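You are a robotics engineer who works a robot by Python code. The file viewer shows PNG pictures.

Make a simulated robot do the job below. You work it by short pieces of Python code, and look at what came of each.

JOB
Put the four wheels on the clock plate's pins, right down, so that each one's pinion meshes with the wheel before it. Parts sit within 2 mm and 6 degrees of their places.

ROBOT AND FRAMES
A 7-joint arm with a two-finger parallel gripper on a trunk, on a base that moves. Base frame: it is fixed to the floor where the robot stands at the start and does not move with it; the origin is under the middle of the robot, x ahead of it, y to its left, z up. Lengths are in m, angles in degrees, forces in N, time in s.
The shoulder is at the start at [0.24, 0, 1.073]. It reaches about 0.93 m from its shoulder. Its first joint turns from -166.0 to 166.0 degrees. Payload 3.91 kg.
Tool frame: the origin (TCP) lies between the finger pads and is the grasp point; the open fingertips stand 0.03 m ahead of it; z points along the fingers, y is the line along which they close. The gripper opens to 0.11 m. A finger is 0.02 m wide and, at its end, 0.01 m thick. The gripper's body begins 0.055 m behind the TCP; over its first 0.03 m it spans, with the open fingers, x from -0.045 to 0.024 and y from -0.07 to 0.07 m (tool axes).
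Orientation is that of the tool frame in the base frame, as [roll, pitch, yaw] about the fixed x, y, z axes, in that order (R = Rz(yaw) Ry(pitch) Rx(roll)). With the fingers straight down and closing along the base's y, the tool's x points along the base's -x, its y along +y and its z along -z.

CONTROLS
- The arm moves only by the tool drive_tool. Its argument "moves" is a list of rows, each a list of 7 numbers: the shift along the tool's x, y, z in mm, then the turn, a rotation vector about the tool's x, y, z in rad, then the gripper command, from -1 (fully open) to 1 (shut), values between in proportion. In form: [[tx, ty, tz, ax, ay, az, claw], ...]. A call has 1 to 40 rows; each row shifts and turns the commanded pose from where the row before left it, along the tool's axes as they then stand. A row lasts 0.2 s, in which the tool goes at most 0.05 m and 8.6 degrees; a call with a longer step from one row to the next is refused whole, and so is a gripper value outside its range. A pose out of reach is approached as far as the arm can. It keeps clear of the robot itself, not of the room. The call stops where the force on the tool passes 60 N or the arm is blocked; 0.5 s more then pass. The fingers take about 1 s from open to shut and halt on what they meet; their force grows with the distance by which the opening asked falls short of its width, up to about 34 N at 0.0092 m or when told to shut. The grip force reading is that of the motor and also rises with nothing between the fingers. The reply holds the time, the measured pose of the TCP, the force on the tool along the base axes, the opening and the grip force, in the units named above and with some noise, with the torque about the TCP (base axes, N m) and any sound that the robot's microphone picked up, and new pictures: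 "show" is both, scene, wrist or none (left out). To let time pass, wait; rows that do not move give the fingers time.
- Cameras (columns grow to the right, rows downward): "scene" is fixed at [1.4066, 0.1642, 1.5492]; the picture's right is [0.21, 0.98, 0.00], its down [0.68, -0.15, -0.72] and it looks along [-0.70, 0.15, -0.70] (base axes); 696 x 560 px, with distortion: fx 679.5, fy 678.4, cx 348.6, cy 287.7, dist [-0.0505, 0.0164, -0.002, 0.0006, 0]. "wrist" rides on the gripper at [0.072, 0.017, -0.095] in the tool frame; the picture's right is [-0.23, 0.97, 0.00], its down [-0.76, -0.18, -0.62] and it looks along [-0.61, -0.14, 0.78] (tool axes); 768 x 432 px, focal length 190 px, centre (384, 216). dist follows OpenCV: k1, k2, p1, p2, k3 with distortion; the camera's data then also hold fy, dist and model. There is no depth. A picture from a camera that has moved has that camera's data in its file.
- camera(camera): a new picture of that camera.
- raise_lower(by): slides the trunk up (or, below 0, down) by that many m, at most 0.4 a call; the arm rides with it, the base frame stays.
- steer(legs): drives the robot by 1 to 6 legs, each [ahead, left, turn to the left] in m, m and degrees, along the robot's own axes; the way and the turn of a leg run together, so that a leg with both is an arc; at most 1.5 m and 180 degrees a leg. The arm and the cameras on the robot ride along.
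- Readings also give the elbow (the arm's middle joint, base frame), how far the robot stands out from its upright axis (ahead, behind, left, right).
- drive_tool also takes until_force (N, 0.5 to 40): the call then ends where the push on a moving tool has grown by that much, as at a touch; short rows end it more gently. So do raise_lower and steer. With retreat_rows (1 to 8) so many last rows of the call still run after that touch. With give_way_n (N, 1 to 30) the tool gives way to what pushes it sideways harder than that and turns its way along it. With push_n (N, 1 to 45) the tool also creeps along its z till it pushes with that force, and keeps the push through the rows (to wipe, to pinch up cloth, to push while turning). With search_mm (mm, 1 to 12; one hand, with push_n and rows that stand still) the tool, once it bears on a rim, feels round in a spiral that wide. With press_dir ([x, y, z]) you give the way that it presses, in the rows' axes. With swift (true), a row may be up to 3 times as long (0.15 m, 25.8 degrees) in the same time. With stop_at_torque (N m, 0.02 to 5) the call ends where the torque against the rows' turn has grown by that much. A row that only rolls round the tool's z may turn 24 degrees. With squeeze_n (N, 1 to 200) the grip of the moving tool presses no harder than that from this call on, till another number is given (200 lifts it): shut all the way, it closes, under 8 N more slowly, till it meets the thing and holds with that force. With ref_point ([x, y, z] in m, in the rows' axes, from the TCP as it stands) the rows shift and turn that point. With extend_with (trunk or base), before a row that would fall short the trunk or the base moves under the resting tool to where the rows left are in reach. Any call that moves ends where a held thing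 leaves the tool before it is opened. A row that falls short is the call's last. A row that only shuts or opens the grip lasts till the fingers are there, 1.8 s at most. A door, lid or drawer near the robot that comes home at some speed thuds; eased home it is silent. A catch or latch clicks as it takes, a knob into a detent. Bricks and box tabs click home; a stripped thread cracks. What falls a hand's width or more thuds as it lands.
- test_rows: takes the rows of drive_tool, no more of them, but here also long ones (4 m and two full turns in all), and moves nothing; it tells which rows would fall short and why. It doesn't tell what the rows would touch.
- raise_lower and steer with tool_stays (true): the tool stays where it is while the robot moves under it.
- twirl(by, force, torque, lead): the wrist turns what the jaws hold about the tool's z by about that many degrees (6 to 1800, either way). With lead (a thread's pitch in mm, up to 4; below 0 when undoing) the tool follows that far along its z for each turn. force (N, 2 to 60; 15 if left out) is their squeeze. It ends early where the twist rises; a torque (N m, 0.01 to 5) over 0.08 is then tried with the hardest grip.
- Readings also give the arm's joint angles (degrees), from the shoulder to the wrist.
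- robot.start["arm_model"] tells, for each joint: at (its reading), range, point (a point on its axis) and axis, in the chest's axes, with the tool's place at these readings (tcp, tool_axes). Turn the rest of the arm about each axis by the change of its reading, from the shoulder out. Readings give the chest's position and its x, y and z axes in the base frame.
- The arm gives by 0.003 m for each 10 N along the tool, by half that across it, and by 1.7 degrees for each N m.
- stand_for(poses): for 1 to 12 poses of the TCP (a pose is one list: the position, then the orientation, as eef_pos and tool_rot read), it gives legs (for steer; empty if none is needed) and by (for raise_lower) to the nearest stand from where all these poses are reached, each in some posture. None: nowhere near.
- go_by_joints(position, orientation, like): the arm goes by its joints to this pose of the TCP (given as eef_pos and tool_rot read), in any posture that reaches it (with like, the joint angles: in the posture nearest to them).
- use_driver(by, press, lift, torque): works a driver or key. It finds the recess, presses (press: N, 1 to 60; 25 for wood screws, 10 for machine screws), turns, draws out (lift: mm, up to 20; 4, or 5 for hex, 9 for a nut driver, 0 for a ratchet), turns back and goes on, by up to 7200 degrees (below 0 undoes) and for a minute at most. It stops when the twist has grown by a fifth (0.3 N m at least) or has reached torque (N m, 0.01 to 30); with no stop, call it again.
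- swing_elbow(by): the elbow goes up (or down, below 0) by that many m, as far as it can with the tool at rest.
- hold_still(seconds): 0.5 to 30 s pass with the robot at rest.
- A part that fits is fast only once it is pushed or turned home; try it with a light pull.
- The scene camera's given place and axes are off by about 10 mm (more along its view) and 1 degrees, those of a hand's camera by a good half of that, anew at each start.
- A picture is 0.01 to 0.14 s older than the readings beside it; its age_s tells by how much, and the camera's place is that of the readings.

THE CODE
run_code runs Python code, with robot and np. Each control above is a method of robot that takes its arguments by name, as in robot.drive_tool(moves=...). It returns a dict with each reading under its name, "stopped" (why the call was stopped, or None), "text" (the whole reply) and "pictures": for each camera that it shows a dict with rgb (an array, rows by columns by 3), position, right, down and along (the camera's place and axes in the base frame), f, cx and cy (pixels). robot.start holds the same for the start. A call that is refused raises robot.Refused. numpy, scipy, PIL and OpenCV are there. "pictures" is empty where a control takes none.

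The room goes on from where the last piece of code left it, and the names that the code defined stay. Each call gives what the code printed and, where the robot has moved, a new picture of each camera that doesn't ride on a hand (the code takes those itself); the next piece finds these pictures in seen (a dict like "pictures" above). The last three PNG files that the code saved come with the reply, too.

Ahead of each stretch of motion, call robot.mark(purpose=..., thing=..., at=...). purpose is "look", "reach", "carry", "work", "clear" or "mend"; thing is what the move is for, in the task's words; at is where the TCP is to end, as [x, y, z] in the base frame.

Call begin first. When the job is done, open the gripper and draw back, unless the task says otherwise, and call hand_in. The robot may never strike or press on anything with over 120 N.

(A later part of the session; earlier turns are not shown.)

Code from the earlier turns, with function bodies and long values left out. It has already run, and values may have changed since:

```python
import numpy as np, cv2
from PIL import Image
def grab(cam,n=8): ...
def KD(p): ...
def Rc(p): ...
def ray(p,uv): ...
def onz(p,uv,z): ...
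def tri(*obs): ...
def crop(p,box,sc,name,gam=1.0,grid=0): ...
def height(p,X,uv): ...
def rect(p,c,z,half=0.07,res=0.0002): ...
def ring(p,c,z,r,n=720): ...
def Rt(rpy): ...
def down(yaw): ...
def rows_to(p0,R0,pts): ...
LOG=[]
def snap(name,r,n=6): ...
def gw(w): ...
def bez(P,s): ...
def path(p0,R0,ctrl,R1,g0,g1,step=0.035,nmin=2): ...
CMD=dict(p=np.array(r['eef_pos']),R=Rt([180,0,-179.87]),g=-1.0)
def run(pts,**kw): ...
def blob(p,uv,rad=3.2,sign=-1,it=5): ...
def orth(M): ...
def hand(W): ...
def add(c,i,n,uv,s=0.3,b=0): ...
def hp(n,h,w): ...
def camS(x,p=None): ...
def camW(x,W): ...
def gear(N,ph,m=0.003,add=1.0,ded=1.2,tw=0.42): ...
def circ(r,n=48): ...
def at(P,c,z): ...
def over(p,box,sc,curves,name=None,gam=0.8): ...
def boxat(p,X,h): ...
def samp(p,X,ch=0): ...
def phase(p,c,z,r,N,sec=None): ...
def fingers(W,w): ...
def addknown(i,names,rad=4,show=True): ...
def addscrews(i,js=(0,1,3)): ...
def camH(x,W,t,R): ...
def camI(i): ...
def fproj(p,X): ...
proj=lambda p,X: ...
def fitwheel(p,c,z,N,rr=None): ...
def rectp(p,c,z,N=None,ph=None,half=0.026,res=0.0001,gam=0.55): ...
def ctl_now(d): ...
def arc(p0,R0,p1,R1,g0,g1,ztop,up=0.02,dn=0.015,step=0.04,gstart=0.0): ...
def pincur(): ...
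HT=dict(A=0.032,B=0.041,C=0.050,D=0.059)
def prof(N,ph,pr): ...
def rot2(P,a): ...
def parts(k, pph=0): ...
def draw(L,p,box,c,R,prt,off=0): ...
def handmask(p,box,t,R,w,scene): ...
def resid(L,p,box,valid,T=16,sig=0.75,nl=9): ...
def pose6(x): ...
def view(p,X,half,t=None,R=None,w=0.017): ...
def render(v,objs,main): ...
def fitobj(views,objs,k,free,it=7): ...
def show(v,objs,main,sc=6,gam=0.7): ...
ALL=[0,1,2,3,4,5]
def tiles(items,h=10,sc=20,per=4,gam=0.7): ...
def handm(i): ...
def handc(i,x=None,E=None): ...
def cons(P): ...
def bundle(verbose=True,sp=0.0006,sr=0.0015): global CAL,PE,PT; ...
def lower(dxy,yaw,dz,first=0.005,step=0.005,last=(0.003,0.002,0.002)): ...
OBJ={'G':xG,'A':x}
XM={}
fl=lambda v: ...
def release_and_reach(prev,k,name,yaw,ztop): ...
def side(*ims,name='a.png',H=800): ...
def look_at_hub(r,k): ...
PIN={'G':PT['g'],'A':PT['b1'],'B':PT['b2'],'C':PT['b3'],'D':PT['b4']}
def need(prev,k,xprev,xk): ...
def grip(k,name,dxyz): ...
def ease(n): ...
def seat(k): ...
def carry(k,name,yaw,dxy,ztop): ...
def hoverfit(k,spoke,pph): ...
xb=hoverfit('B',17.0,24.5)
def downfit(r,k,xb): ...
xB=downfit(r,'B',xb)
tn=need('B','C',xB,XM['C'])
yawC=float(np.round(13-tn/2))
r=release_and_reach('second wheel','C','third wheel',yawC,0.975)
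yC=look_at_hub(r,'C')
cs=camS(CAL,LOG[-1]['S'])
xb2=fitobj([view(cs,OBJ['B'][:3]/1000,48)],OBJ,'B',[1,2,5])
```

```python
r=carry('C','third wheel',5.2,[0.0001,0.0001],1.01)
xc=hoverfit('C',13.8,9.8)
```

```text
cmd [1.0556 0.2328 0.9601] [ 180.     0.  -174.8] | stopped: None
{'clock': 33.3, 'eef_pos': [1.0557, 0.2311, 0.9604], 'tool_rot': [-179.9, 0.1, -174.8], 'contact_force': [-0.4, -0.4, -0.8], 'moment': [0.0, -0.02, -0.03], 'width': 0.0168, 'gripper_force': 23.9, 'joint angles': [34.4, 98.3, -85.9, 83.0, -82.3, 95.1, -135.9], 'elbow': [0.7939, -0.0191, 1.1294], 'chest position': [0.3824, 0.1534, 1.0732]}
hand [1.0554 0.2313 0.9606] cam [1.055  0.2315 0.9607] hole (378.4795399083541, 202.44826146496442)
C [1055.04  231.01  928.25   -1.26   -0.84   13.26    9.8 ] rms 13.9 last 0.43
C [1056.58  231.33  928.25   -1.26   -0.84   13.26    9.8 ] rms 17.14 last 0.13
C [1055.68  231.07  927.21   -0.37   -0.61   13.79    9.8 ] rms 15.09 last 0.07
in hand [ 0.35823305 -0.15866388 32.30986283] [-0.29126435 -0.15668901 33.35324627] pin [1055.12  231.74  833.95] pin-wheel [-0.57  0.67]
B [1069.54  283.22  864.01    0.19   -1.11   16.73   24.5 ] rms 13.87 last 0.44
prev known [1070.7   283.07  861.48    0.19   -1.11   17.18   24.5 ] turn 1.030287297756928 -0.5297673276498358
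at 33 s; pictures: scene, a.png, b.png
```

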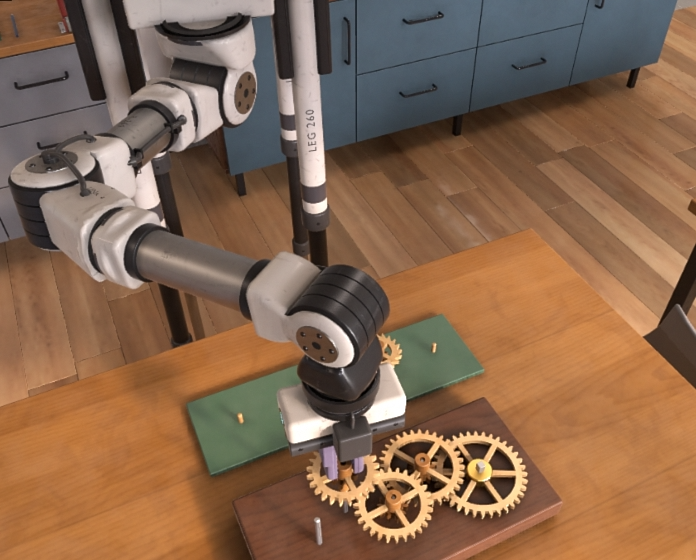

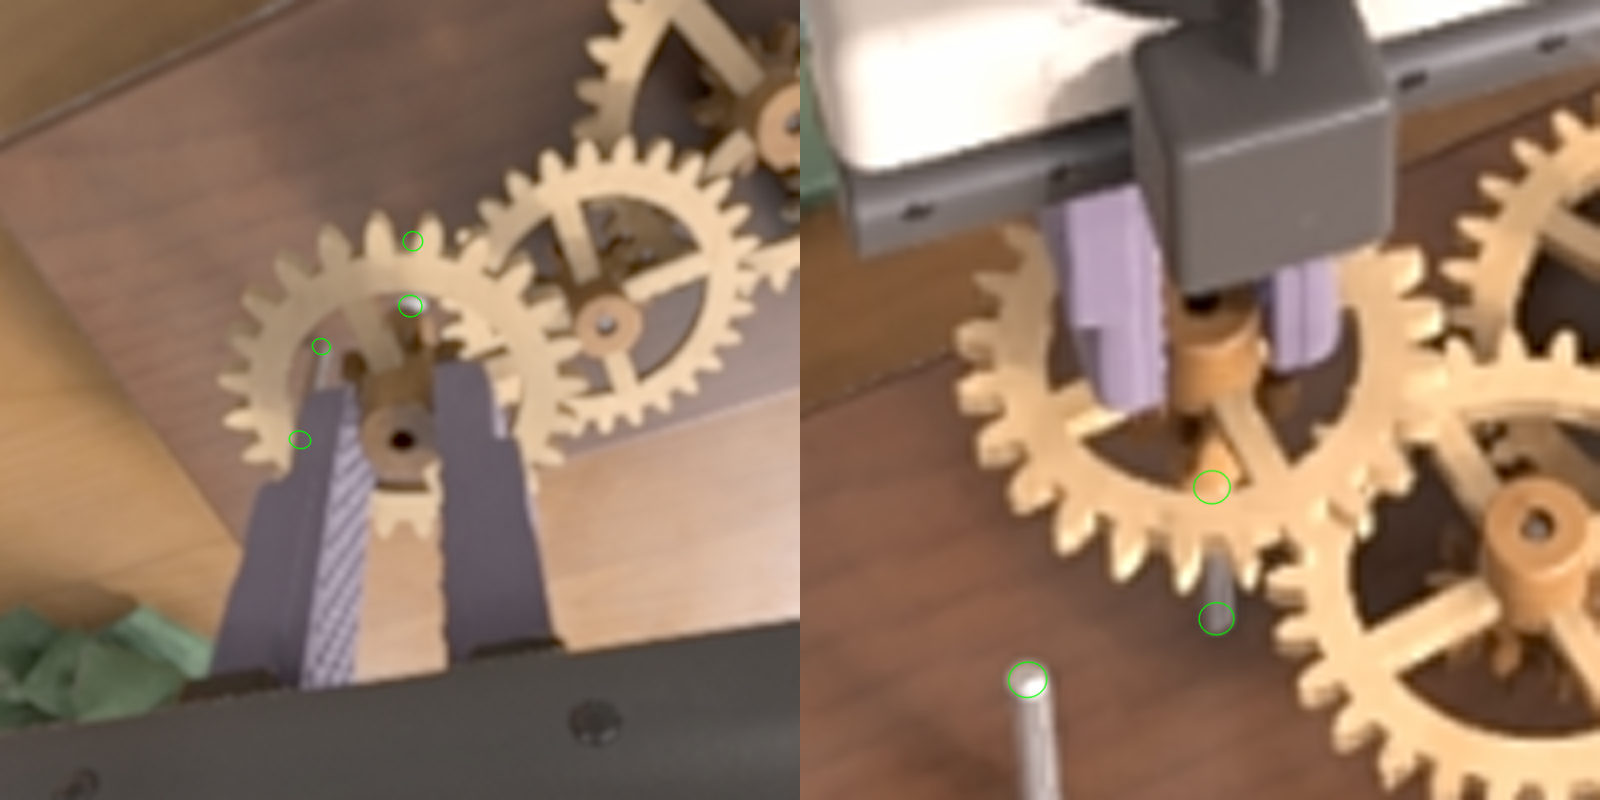

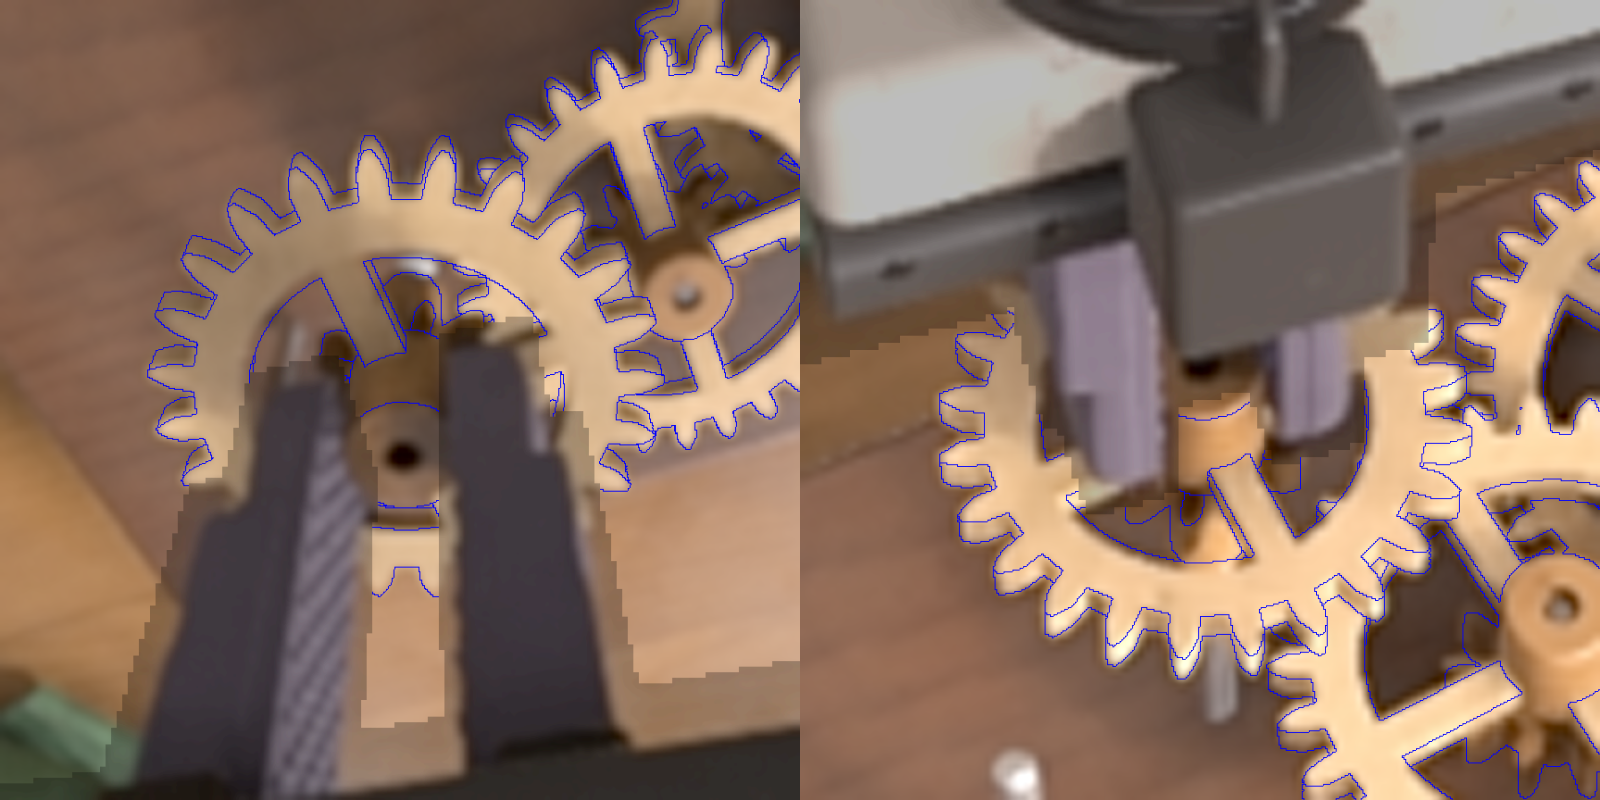

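```python
robot.mark(purpose='carry',thing='third wheel',at=fl(seat('C')))
r=run(lower((-0.0005,0.0006),5.3,0.0584),until_force=7)
xC=downfit(r,'C',xc)
```

```text
cmd [1.0551 0.2334 0.9017] [ 180.     0.  -174.7] | stopped: None
{'clock': 36.7, 'eef_pos': [1.0544, 0.2331, 0.9031], 'tool_rot': [-179.9, 0.1, -174.8], 'contact_force': [-0.7, -0.6, 2.0], 'moment': [0.0, -0.02, -0.03], 'width': 0.0168, 'gripper_force': 24.2, 'joint angles': [34.8, 94.2, -89.6, 84.8, -85.9, 90.8, -135.1], 'elbow': [0.7987, -0.0195, 1.1006], 'chest position': [0.3823, 0.1534, 1.0733]}
C [1054.38  232.49  869.51   -0.43   -1.32   13.6     9.8 ] rms 15.03 last 0.1
hand [1.054  0.2328 0.9033] in hand [-0.31896419 -0.25396033 33.80866818] hole (378.7321624079001, 202.61544168601608)
off seat [-0.73  0.75 -0.44]
at 37 s; pictures: scene, a.png
```

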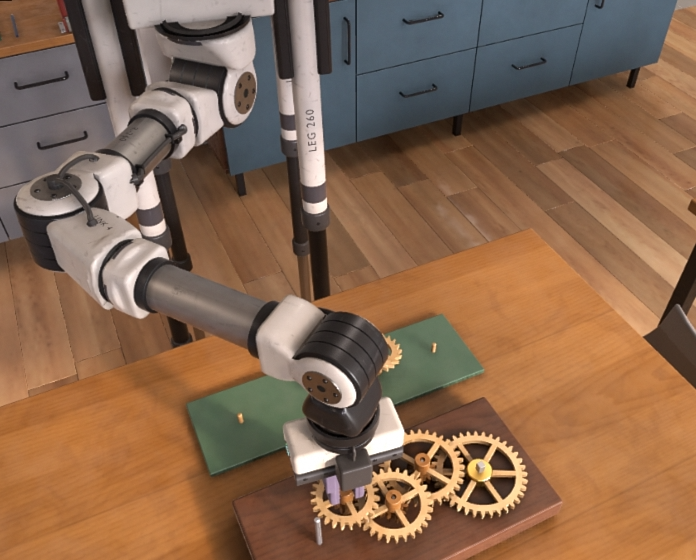

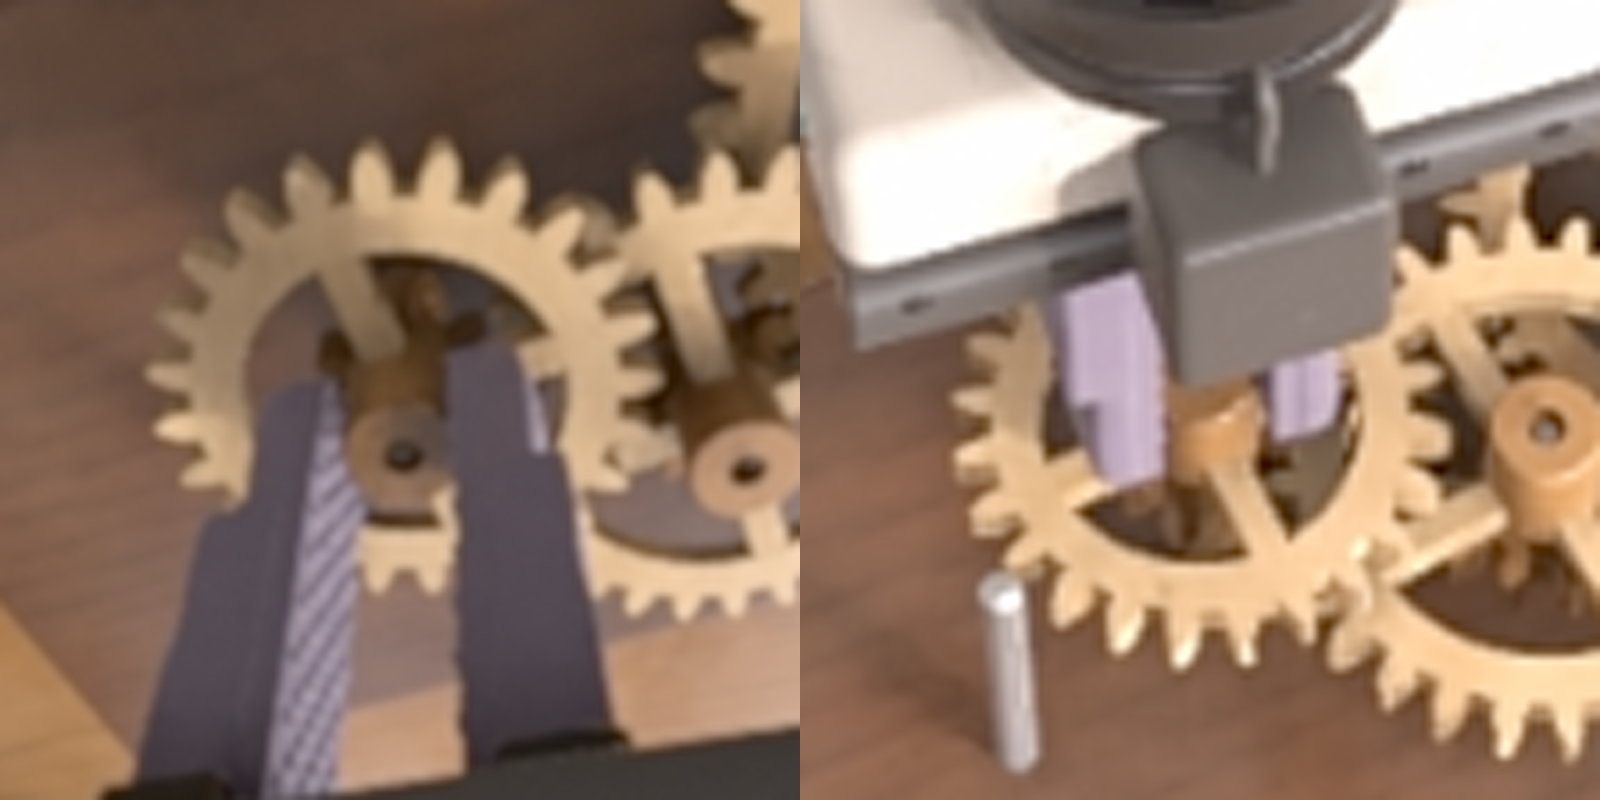

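```python
OBJ['C']=xC
h=PT['hD']; p=camI(2)
rr=np.arange(0.015,0.036,0.0005); M=np.array([np.roll(ring(p,h,h[2]-0.014,r_,720)[:,0],-87) for r_ in rr])
F=np.median(M.reshape(len(rr),20,36),1)
a=cv2.resize(np.tile(F,(1,2)),None,fx=14,fy=14,interpolation=cv2.INTER_CUBIC).clip(0,255).astype(np.uint8); Image.fromarray(a).save('a.png')
thr=(F[16].mean()+F[-1].mean())/2
print([(j/2,round(1000*float(np.interp(-thr,-np.minimum.accumulate(F[16:,j]),rr[16:])),1)) for j in range(0,36,2)])
Image.fromarray(rect(p,h,h[2]-0.014,0.04,0.0001)).save('b.png')
```

```text
[(0.0, 32.1), (1.0, 32.5), (2.0, 32.7), (3.0, 32.8), (4.0, 32.5), (5.0, 28.0), (6.0, 27.5), (7.0, 27.3), (8.0, 27.5), (9.0, 27.8), (10.0, 28.1), (11.0, 28.5), (12.0, 29.0), (13.0, 29.4), (14.0, 29.8), (15.0, 30.3), (16.0, 30.9), (17.0, 31.5)]
at 37 s; pictures: a.png, b.png
```

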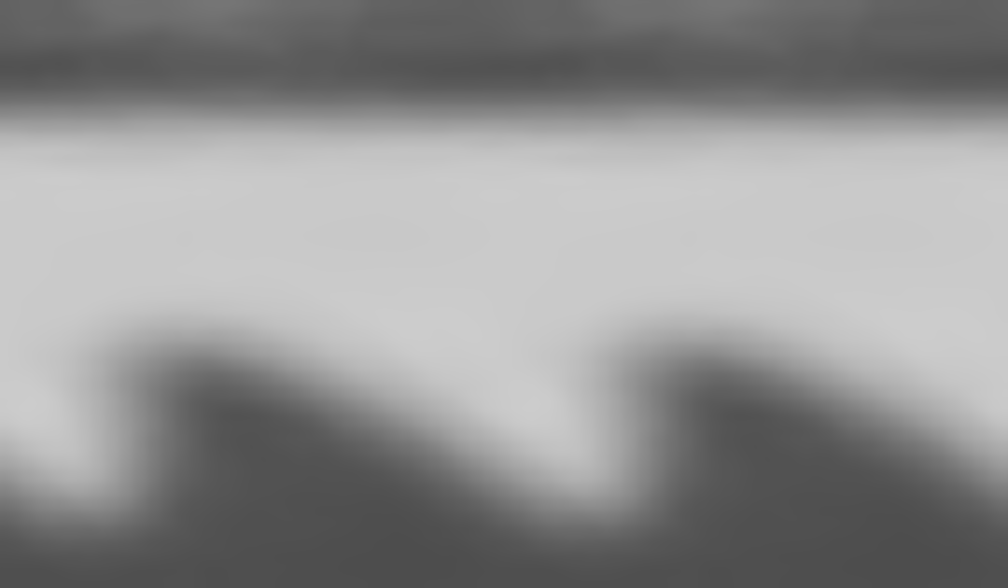

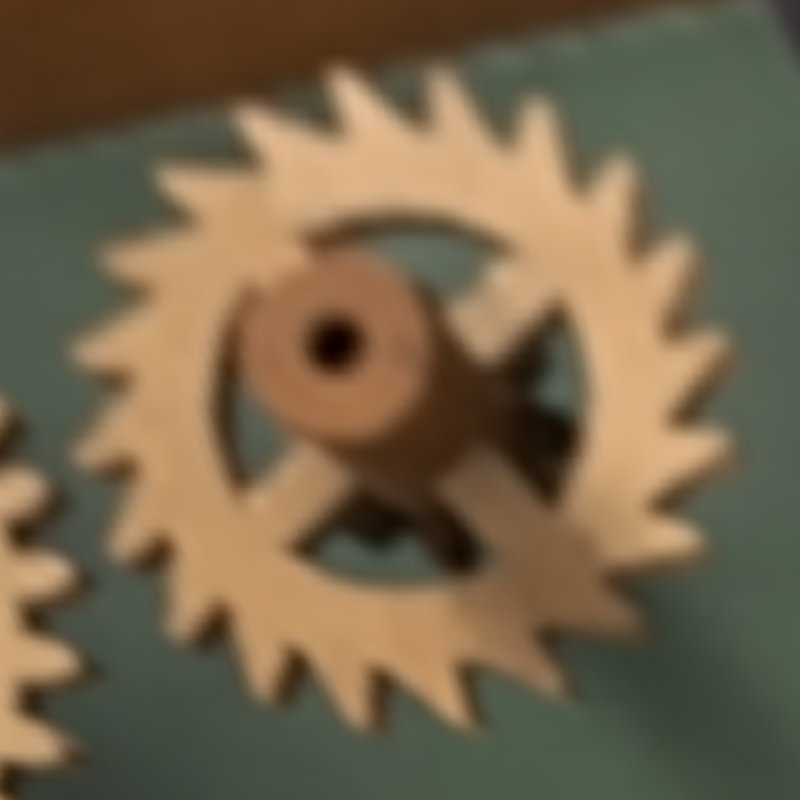

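```python
ESC=[(0.0264,-11.5),(0.0338,3.2),(0.0338,4.2),(0.0264,4.8)]
x=XM['D'].copy(); x[5]=43.5; x[6]=4.4
V=[view(camI(2),x[:3]/1000,48,*handc(2),0.05),view(camI(3),x[:3]/1000,48,*handc(3),0.036)]
x=fitobj(V,{'D':x},'D',[5,6]); XM['D']=x
tn=need('C','D',xC,x); yawD=float(np.round(10-tn/2)); print(tn,yawD)
r=release_and_reach('third wheel','D','escape wheel',yawD,0.985)
yD=look_at_hub(r,'D')
cs=camS(CAL,LOG[-1]['S'])
xc2=fitobj([view(cs,OBJ['C'][:3]/1000,48)],OBJ,'C',[1,2,5]); print('turn',need('C','D',xc2,yD),need('C','D',OBJ['C'],yD))
```

```text
D [846.2  319.31 853.72   0.     0.    43.39   4.26] rms 14.03 last 0.04
8.92607618881081 6.0
cmd [1.0551 0.2334 0.9017] [ 180.     0.  -174.7] | stopped: None
{'clock': 37.5, 'eef_pos': [1.055, 0.2322, 0.9029], 'tool_rot': [-179.9, 0.1, -174.8], 'contact_force': [0.1, 0.7, -0.9], 'moment': [0.0, -0.01, -0.01], 'width': 0.0357, 'gripper_force': 0.0, 'joint angles': [34.9, 94.2, -89.7, 84.8, -85.9, 90.7, -135.1], 'elbow': [0.7971, -0.0235, 1.1007], 'chest position': [0.3824, 0.1534, 1.0732]}
cmd [0.8464 0.3202 0.8932] [-180.    0. -174.] | stopped: None
{'clock': 40.4, 'eef_pos': [0.8454, 0.321, 0.8943], 'tool_rot': [-179.9, 0.0, -173.8], 'contact_force': [0.3, 0.0, -0.5], 'moment': [0.01, -0.02, 0.01], 'width': 0.0357, 'gripper_force': 0.0, 'joint angles': [37.6, 95.7, -88.9, 123.9, -84.7, 87.9, -99.8], 'elbow': [0.7855, -0.0377, 1.1097], 'chest position': [0.3825, 0.1534, 1.0731]}
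hand [0.8451 0.3204 0.8942] cam [0.8448 0.3197 0.8942]
D [845.44 319.51 854.35   0.     0.    43.24   4.4 ] rms 6.52 last 0.48
known [846.2  319.31 853.72   0.     0.    43.39   4.26] face in hand [-0.27500968 -0.8036315  39.88606831] by readings [-1.01332029 -1.08278148 40.51208514]
hole (377.47594409452427, 198.26410728931344) hub by hole [  0.7215481   -1.02383392 -26.68341325]
4.5 [ 11.   3.   0.   0.   3.  12.  27.  44.  61.  75.  83.  85.  86.  86.  88.  92.  97. 102. 111. 121. 123. 118. 112. 100.  91.  80.  64.  49.  36.  23.]
C [1054.38  232.03  869.97   -0.43   -1.32   14.15    9.8 ] rms 22.12 last 0.05
turn 7.2894967652188285 8.923818623975237
at 40 s; pictures: scene, a.png, b.png
```

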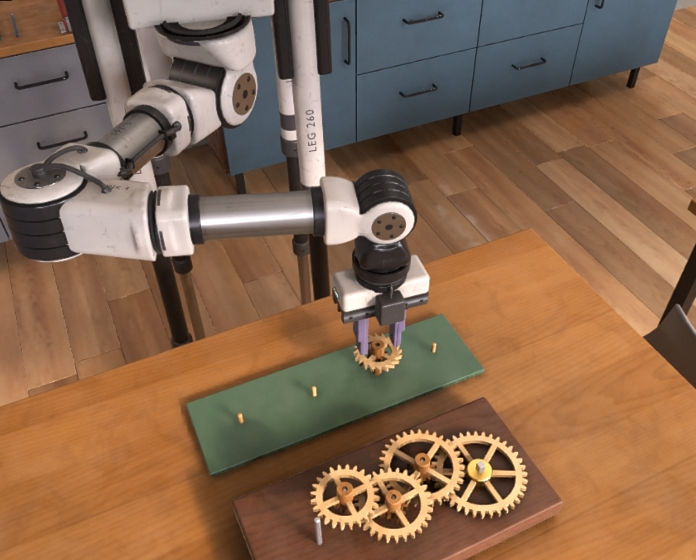

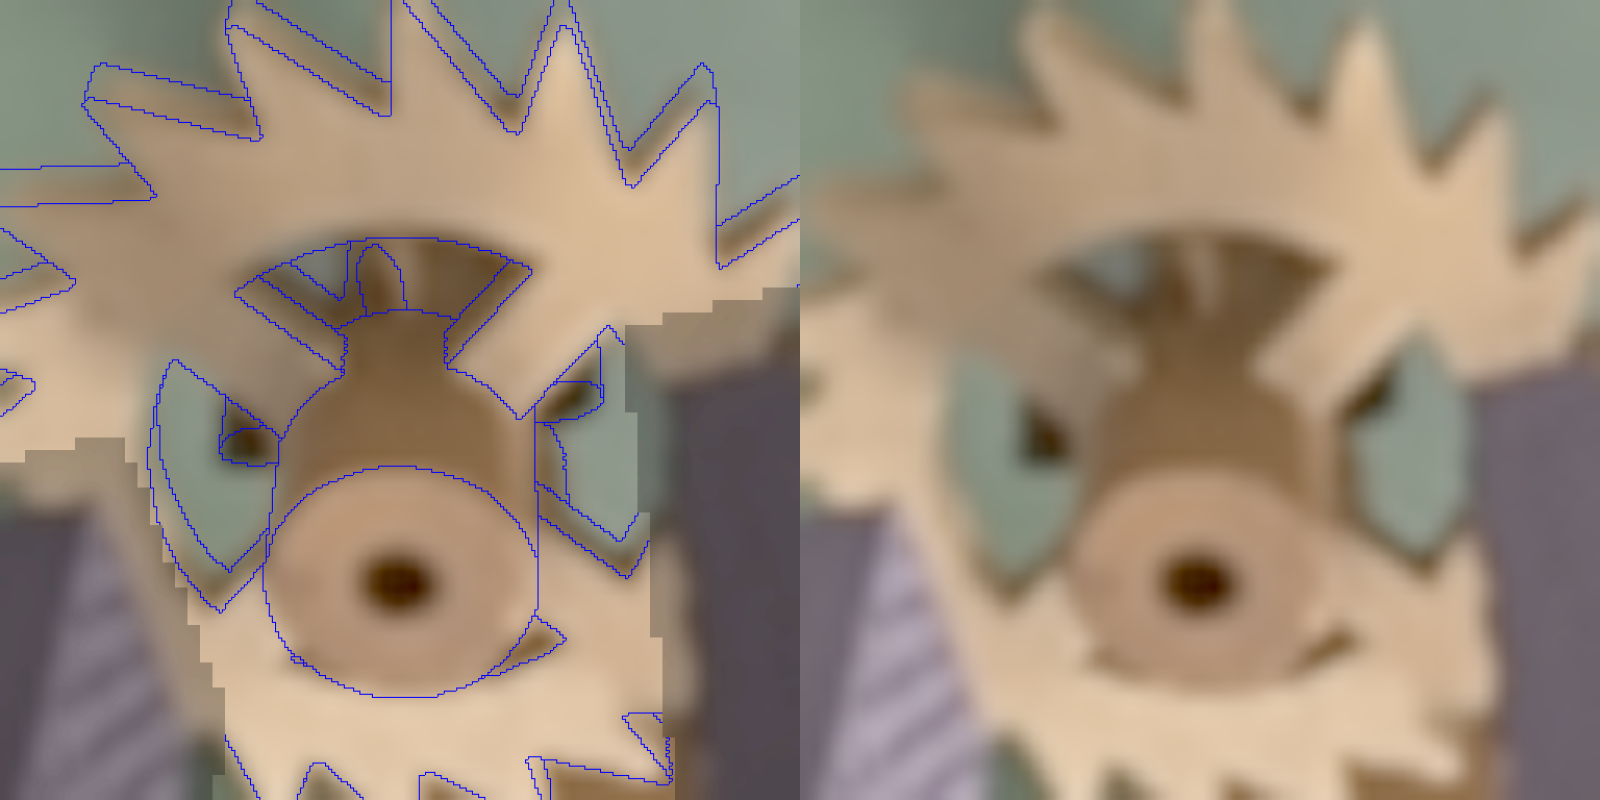

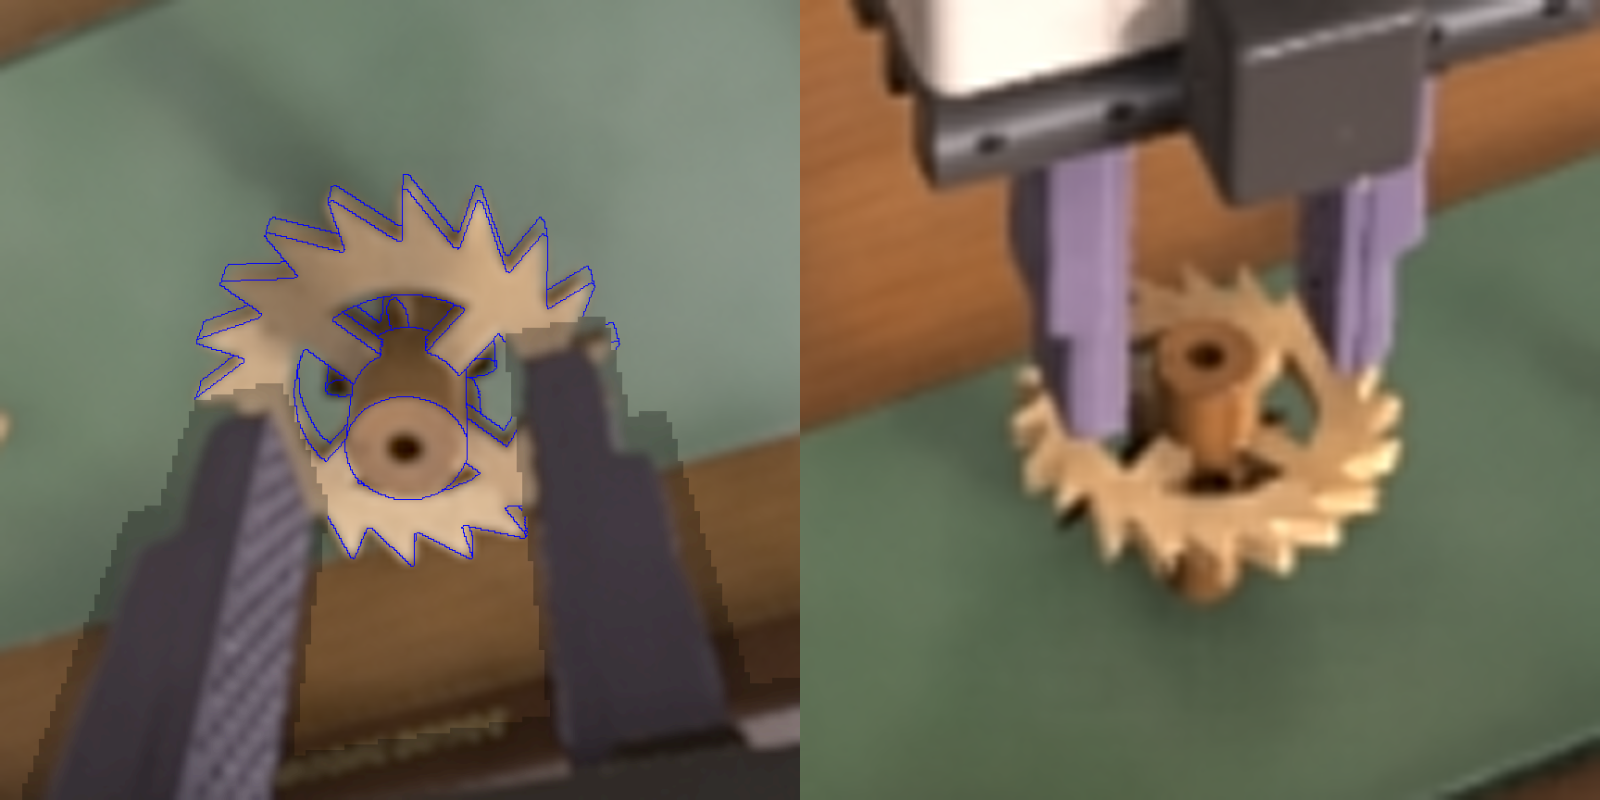

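```python
gD=grip('D','escape wheel',[0.0006,-0.0008,-0.0087])
```

```text
cmd [0.847  0.3194 0.8845] [-180.    0. -174.] | stopped: None
{'clock': 42.0, 'eef_pos': [0.846, 0.3184, 0.8858], 'tool_rot': [-179.9, 0.1, -173.9], 'contact_force': [-0.5, -0.5, -0.2], 'moment': [0.02, 0.01, -0.02], 'width': 0.0169, 'gripper_force': 21.2, 'joint angles': [37.9, 95.1, -90.0, 124.0, -85.8, 87.3, -100.0], 'elbow': [0.7879, -0.0398, 1.1055], 'chest position': [0.3824, 0.1534, 1.0731]}
[0.84579784 0.31872564 0.88528128]
D [846.11 318.74 852.47   1.67  -1.29  43.3    7.9 ] rms 5.55 last 0.45
in hand [-0.32178626  0.07632887 32.81476547] (378.16690635826086, 203.37885721134427)
at 42 s; pictures: scene, a.png
```

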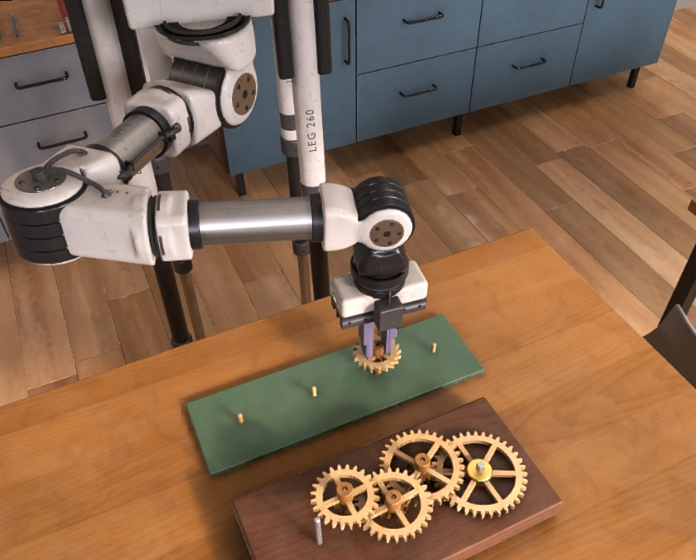

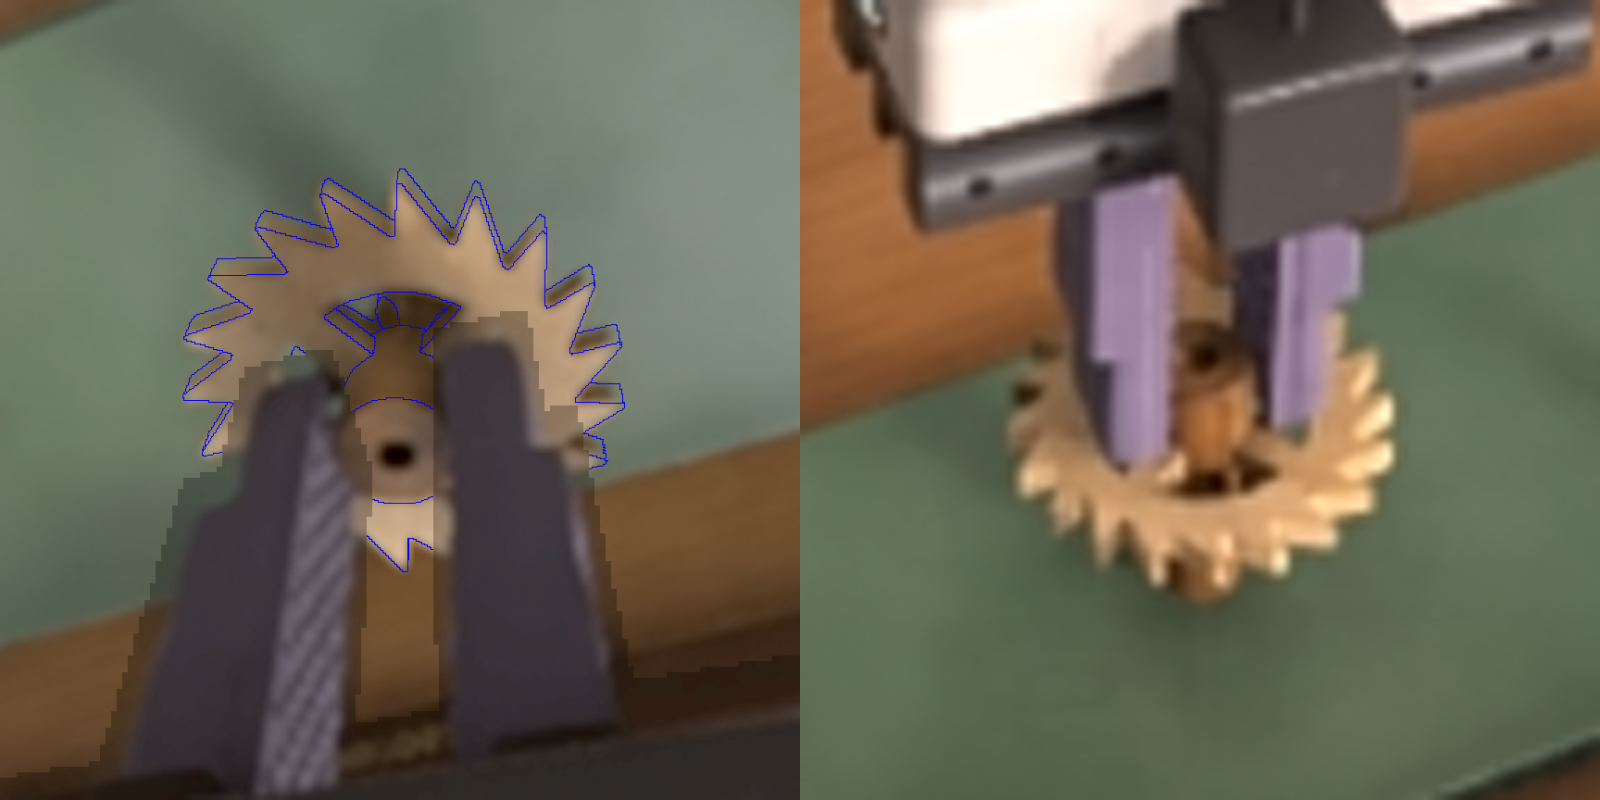

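```python
r=carry('D','escape wheel',14.2,[-0.0003,0.0],1.025)
xd=hoverfit('D',51.4,4.3)
```

```text
cmd [1.0868 0.1967 0.9781] [-180.     0.  -165.8] | stopped: None
{'clock': 45.5, 'eef_pos': [1.087, 0.1945, 0.9794], 'tool_rot': [-179.9, -0.2, -166.1], 'contact_force': [0.5, -0.3, -0.6], 'moment': [0.0, -0.02, 0.01], 'width': 0.0169, 'gripper_force': 29.9, 'joint angles': [33.7, 98.5, -84.1, 74.2, -83.4, 98.1, -152.5], 'elbow': [0.7971, -0.0153, 1.13], 'chest position': [0.3824, 0.1534, 1.0731]}
hand [1.0861 0.1952 0.9795] cam [1.0852 0.1958 0.9797] hole (378.1032948271582, 203.3653326535051)
D [1086.68  195.03  945.9     0.53    0.32   50.41    4.3 ] rms 12.66 last 1.3
D [1085.19  196.34  945.9     0.53    0.32   50.41    4.3 ] rms 17.32 last 0.13
D [1086.23  195.53  947.03    1.07    0.01   51.73    4.3 ] rms 14.61 last 0.43
in hand [-0.65760696 -0.21128364 33.64774002] [-0.33438621  0.37985483 32.52073537] pin [1086.7   195.69  833.93] pin-wheel [0.47 0.16]
C [1052.95  230.99  873.43   -0.43   -1.32   13.64    9.8 ] rms 15.49 last 0.32
prev known [1054.38  232.49  869.51   -0.43   -1.32   13.6     9.8 ] turn 0.4192684232543229 0.5446092919594889
at 46 s; pictures: scene, a.png, b.png
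```

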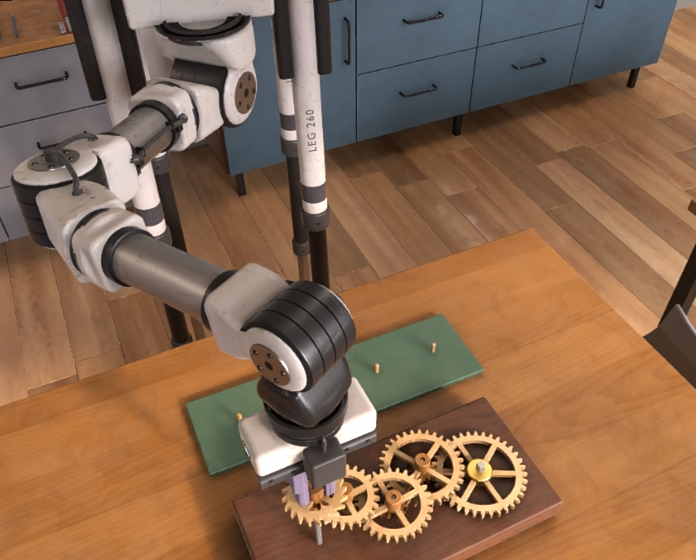

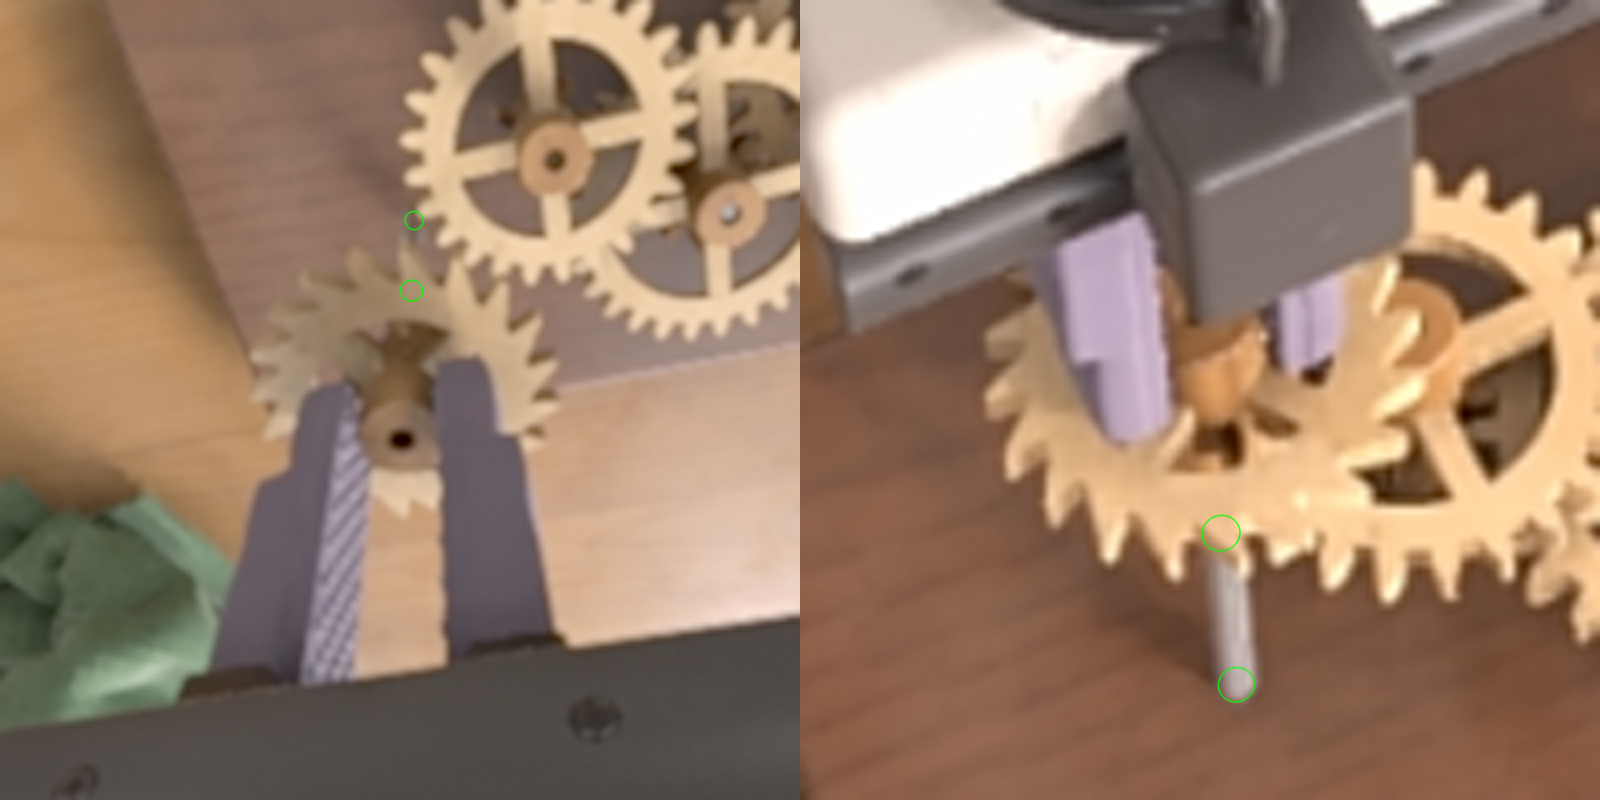

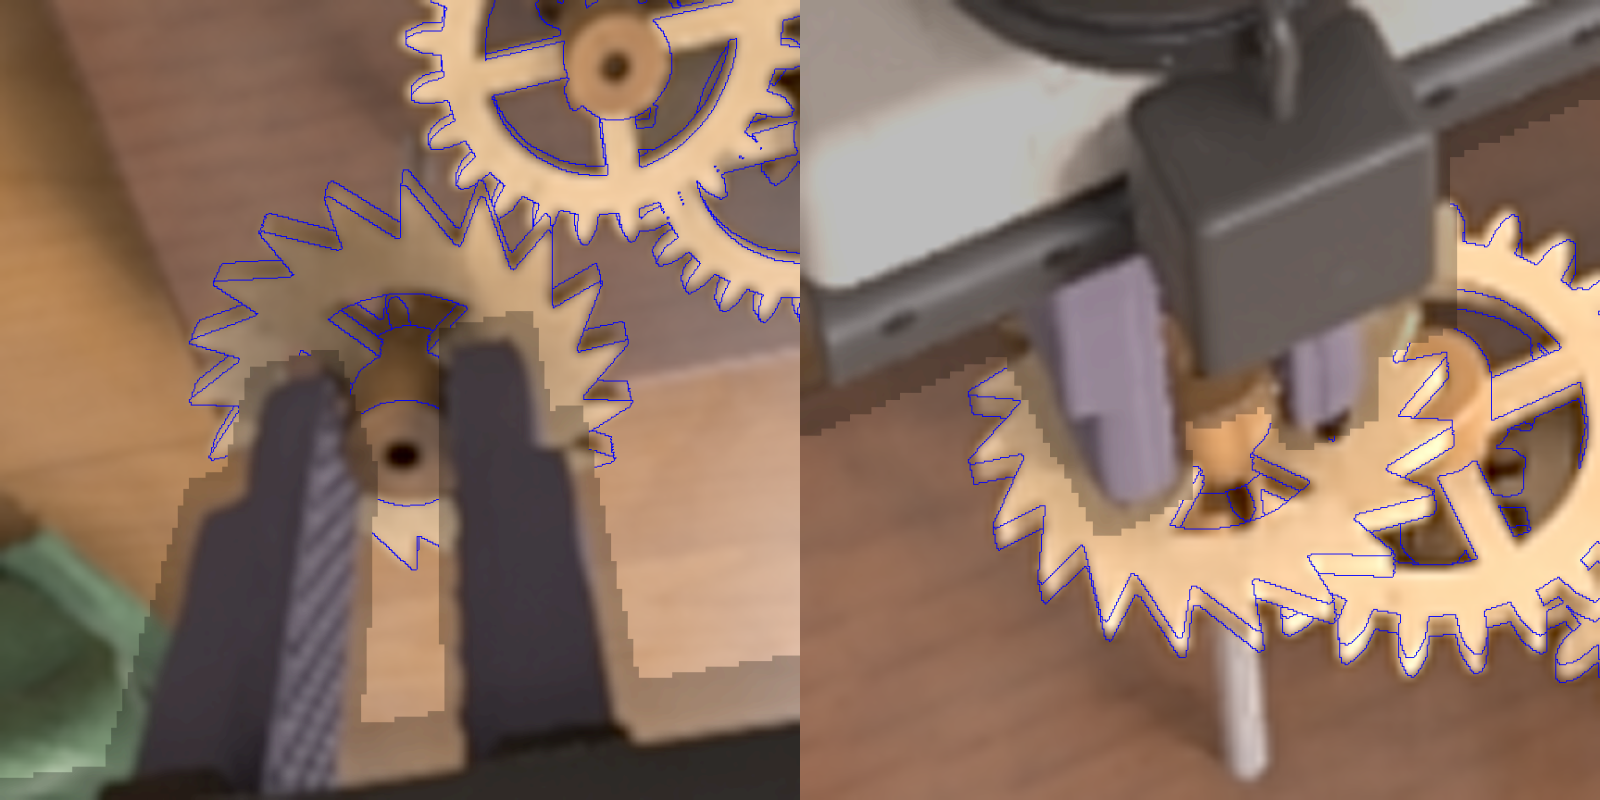

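```python
robot.mark(purpose='carry',thing='escape wheel',at=fl(seat('D')))
r=run(lower((0.0003,-0.0002),14.3,0.0684),until_force=7)
xD=downfit(r,'D',xd)
```

```text
cmd [1.0871 0.1965 0.9097] [ 180.     0.  -165.7] | stopped: None
{'clock': 49.3, 'eef_pos': [1.0853, 0.1946, 0.9121], 'tool_rot': [-179.9, -0.1, -165.6], 'contact_force': [0.6, 0.9, 1.2], 'moment': [0.05, -0.04, 0.0], 'width': 0.0169, 'gripper_force': 30.4, 'joint angles': [34.7, 93.5, -88.0, 76.8, -87.1, 92.9, -152.0], 'elbow': [0.7987, -0.0203, 1.1012], 'chest position': [0.3824, 0.1534, 1.0731]}
D [1085.89  195.27  878.94    0.77    0.05   51.9     4.3 ] rms 12.94 last 0.44
hand [1.0857 0.195  0.9116] in hand [-0.32019845  0.21155045 32.64576605] hole (378.0604631894053, 203.48795396876642)
off seat [-0.81 -0.42  0.02]
at 49 s; pictures: scene, a.png
```

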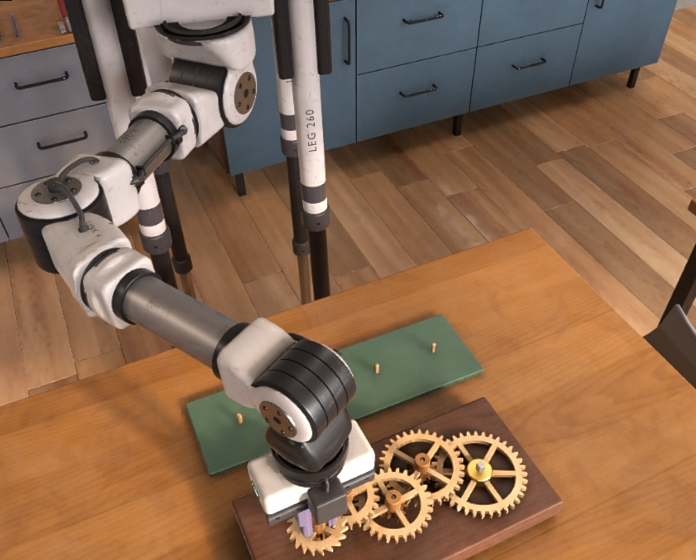

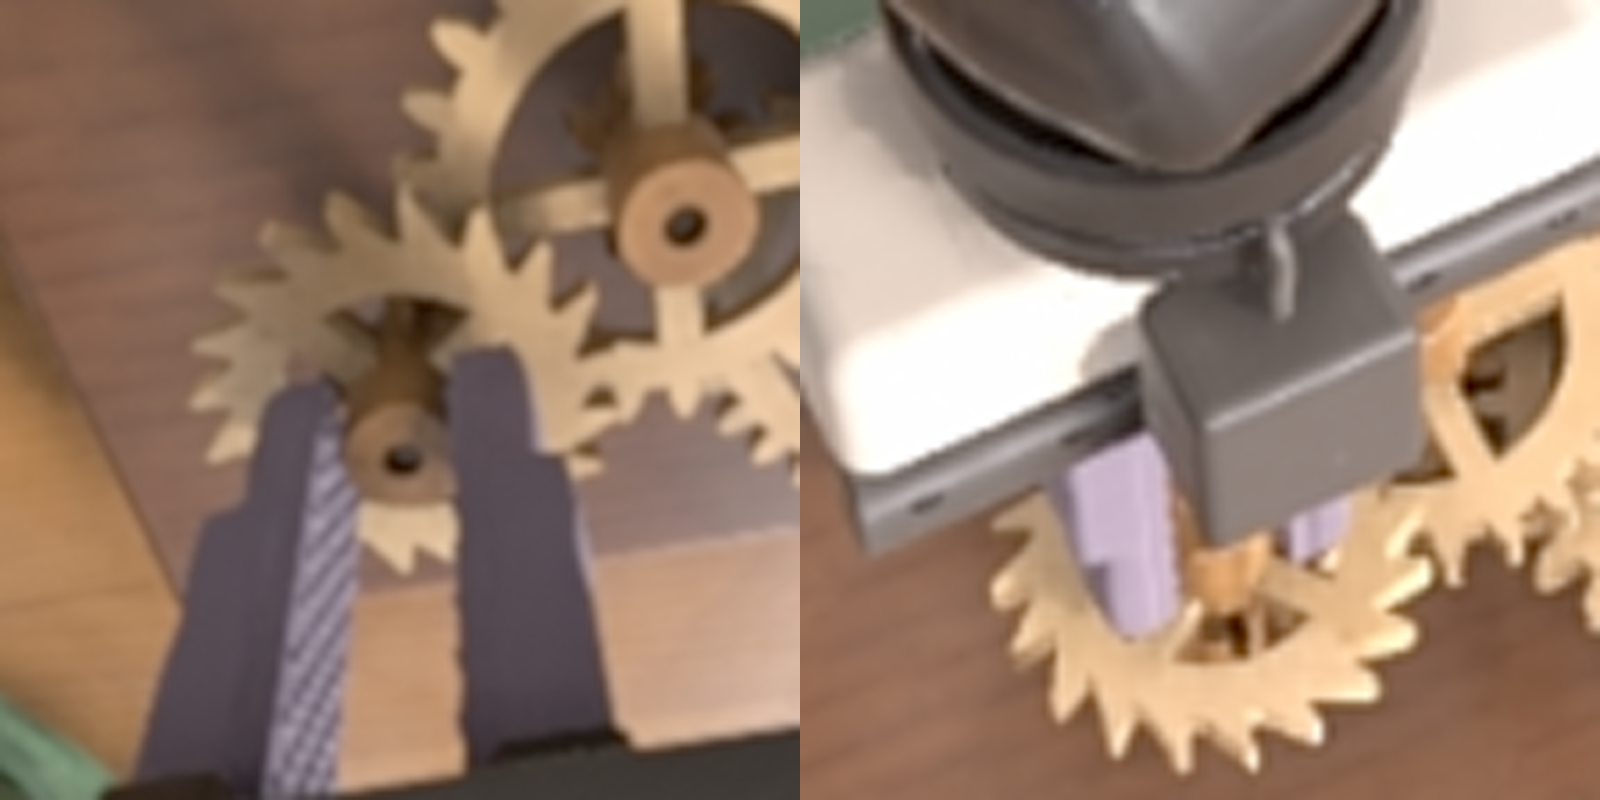

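```python
OBJ['D']=xD
tgt=np.array([0.985,0.25,1.02])
robot.mark(purpose='clear',thing='escape wheel',at=fl(tgt))
run([(CMD['p'].copy(),CMD['R'],gw(0.036))])
p0=CMD['p'].copy()
r=run(path(p0,CMD['R'],[p0+[0,0,0.06],p0+[0,0,0.10],tgt],CMD['R'],CMD['g'],-1,step=0.035))
d=snap('end',r,10); i=len(LOG)-1; t,R=handc(i); cw=camI(i); cs=camS(CAL,d['S'])
FIN=dict(OBJ)
for k in 'GABCD':
    X=OBJ[k][:3]/1000
    FIN[k]=fitobj([view(cw,X,48,t,R,0.11),view(cs,X,56 if k=='G' else 48,t,R,0.11)],FIN,k,ALL)
    if k!='G': print('   off seat',(FIN[k][:3]-PIN[k]*1000-[0,0,HT[k]*1000-14]).round(2),'mesh phase',round(need('GABCD'['GABCD'.index(k)-1],k,FIN['GABCD'['GABCD'.index(k)-1]],FIN[k]),1))
cur=[(at(circ(0.009),PIN[k],PIN[k][2]+HT[k]),(0,0,255)) for k in 'ABCD']
over(cs,(270,410,545,560),5,cur,'a.png'); over(cw,(290,130,550,280),6,cur,'b.png');
```

```text
cmd [1.0871 0.1965 0.9097] [ 180.     0.  -165.7] | stopped: None
{'clock': 50.0, 'eef_pos': [1.0853, 0.1945, 0.912], 'tool_rot': [-179.9, -0.1, -165.6], 'contact_force': [-0.8, 0.2, -0.3], 'moment': [0.04, -0.03, -0.02], 'width': 0.0357, 'gripper_force': 0.0, 'joint angles': [34.7, 93.5, -88.0, 76.8, -87.1, 92.9, -152.0], 'elbow': [0.7987, -0.0203, 1.1012], 'chest position': [0.3824, 0.1534, 1.073]}
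cmd [0.985 0.25  1.02 ] [ 180.     0.  -165.7] | stopped: None
{'clock': 52.1, 'eef_pos': [0.9843, 0.2484, 1.0222], 'tool_rot': [-179.9, 0.1, -165.6], 'contact_force': [-0.6, 0.6, 0.6], 'moment': [0.0, 0.02, 0.01], 'width': 0.1101, 'gripper_force': 0.0, 'joint angles': [38.9, 102.4, -78.6, 96.2, -76.5, 99.7, -134.6], 'elbow': [0.7736, -0.0381, 1.1575], 'chest position': [0.3824, 0.1534, 1.0731]}
G [1044.4   396.41  842.51    0.28    0.83   15.53] rms 16.52 last 0.5
A [1027.11  329.62  851.99   -0.24    0.44   43.93  -21.7 ] rms 18.38 last 0.2
   off seat [-0.34  0.26  0.07] mesh phase -1.6
B [1070.57  283.36  860.96    0.23    0.79   17.13   24.5 ] rms 20.47 last 0.18
   off seat [ 0.12 -0.08  0.04] mesh phase -1.1
C [1054.64  231.83  870.42   -1.      0.56   14.48    9.8 ] rms 20.54 last 0.16
   off seat [-0.47  0.09  0.47] mesh phase -1.0
D [1086.4   195.85  879.53    0.93   -0.32   51.67    4.3 ] rms 17.59 last 0.06
   off seat [-0.31  0.17  0.6 ] mesh phase -2.0
at 52 s; pictures: scene, a.png, b.png
```

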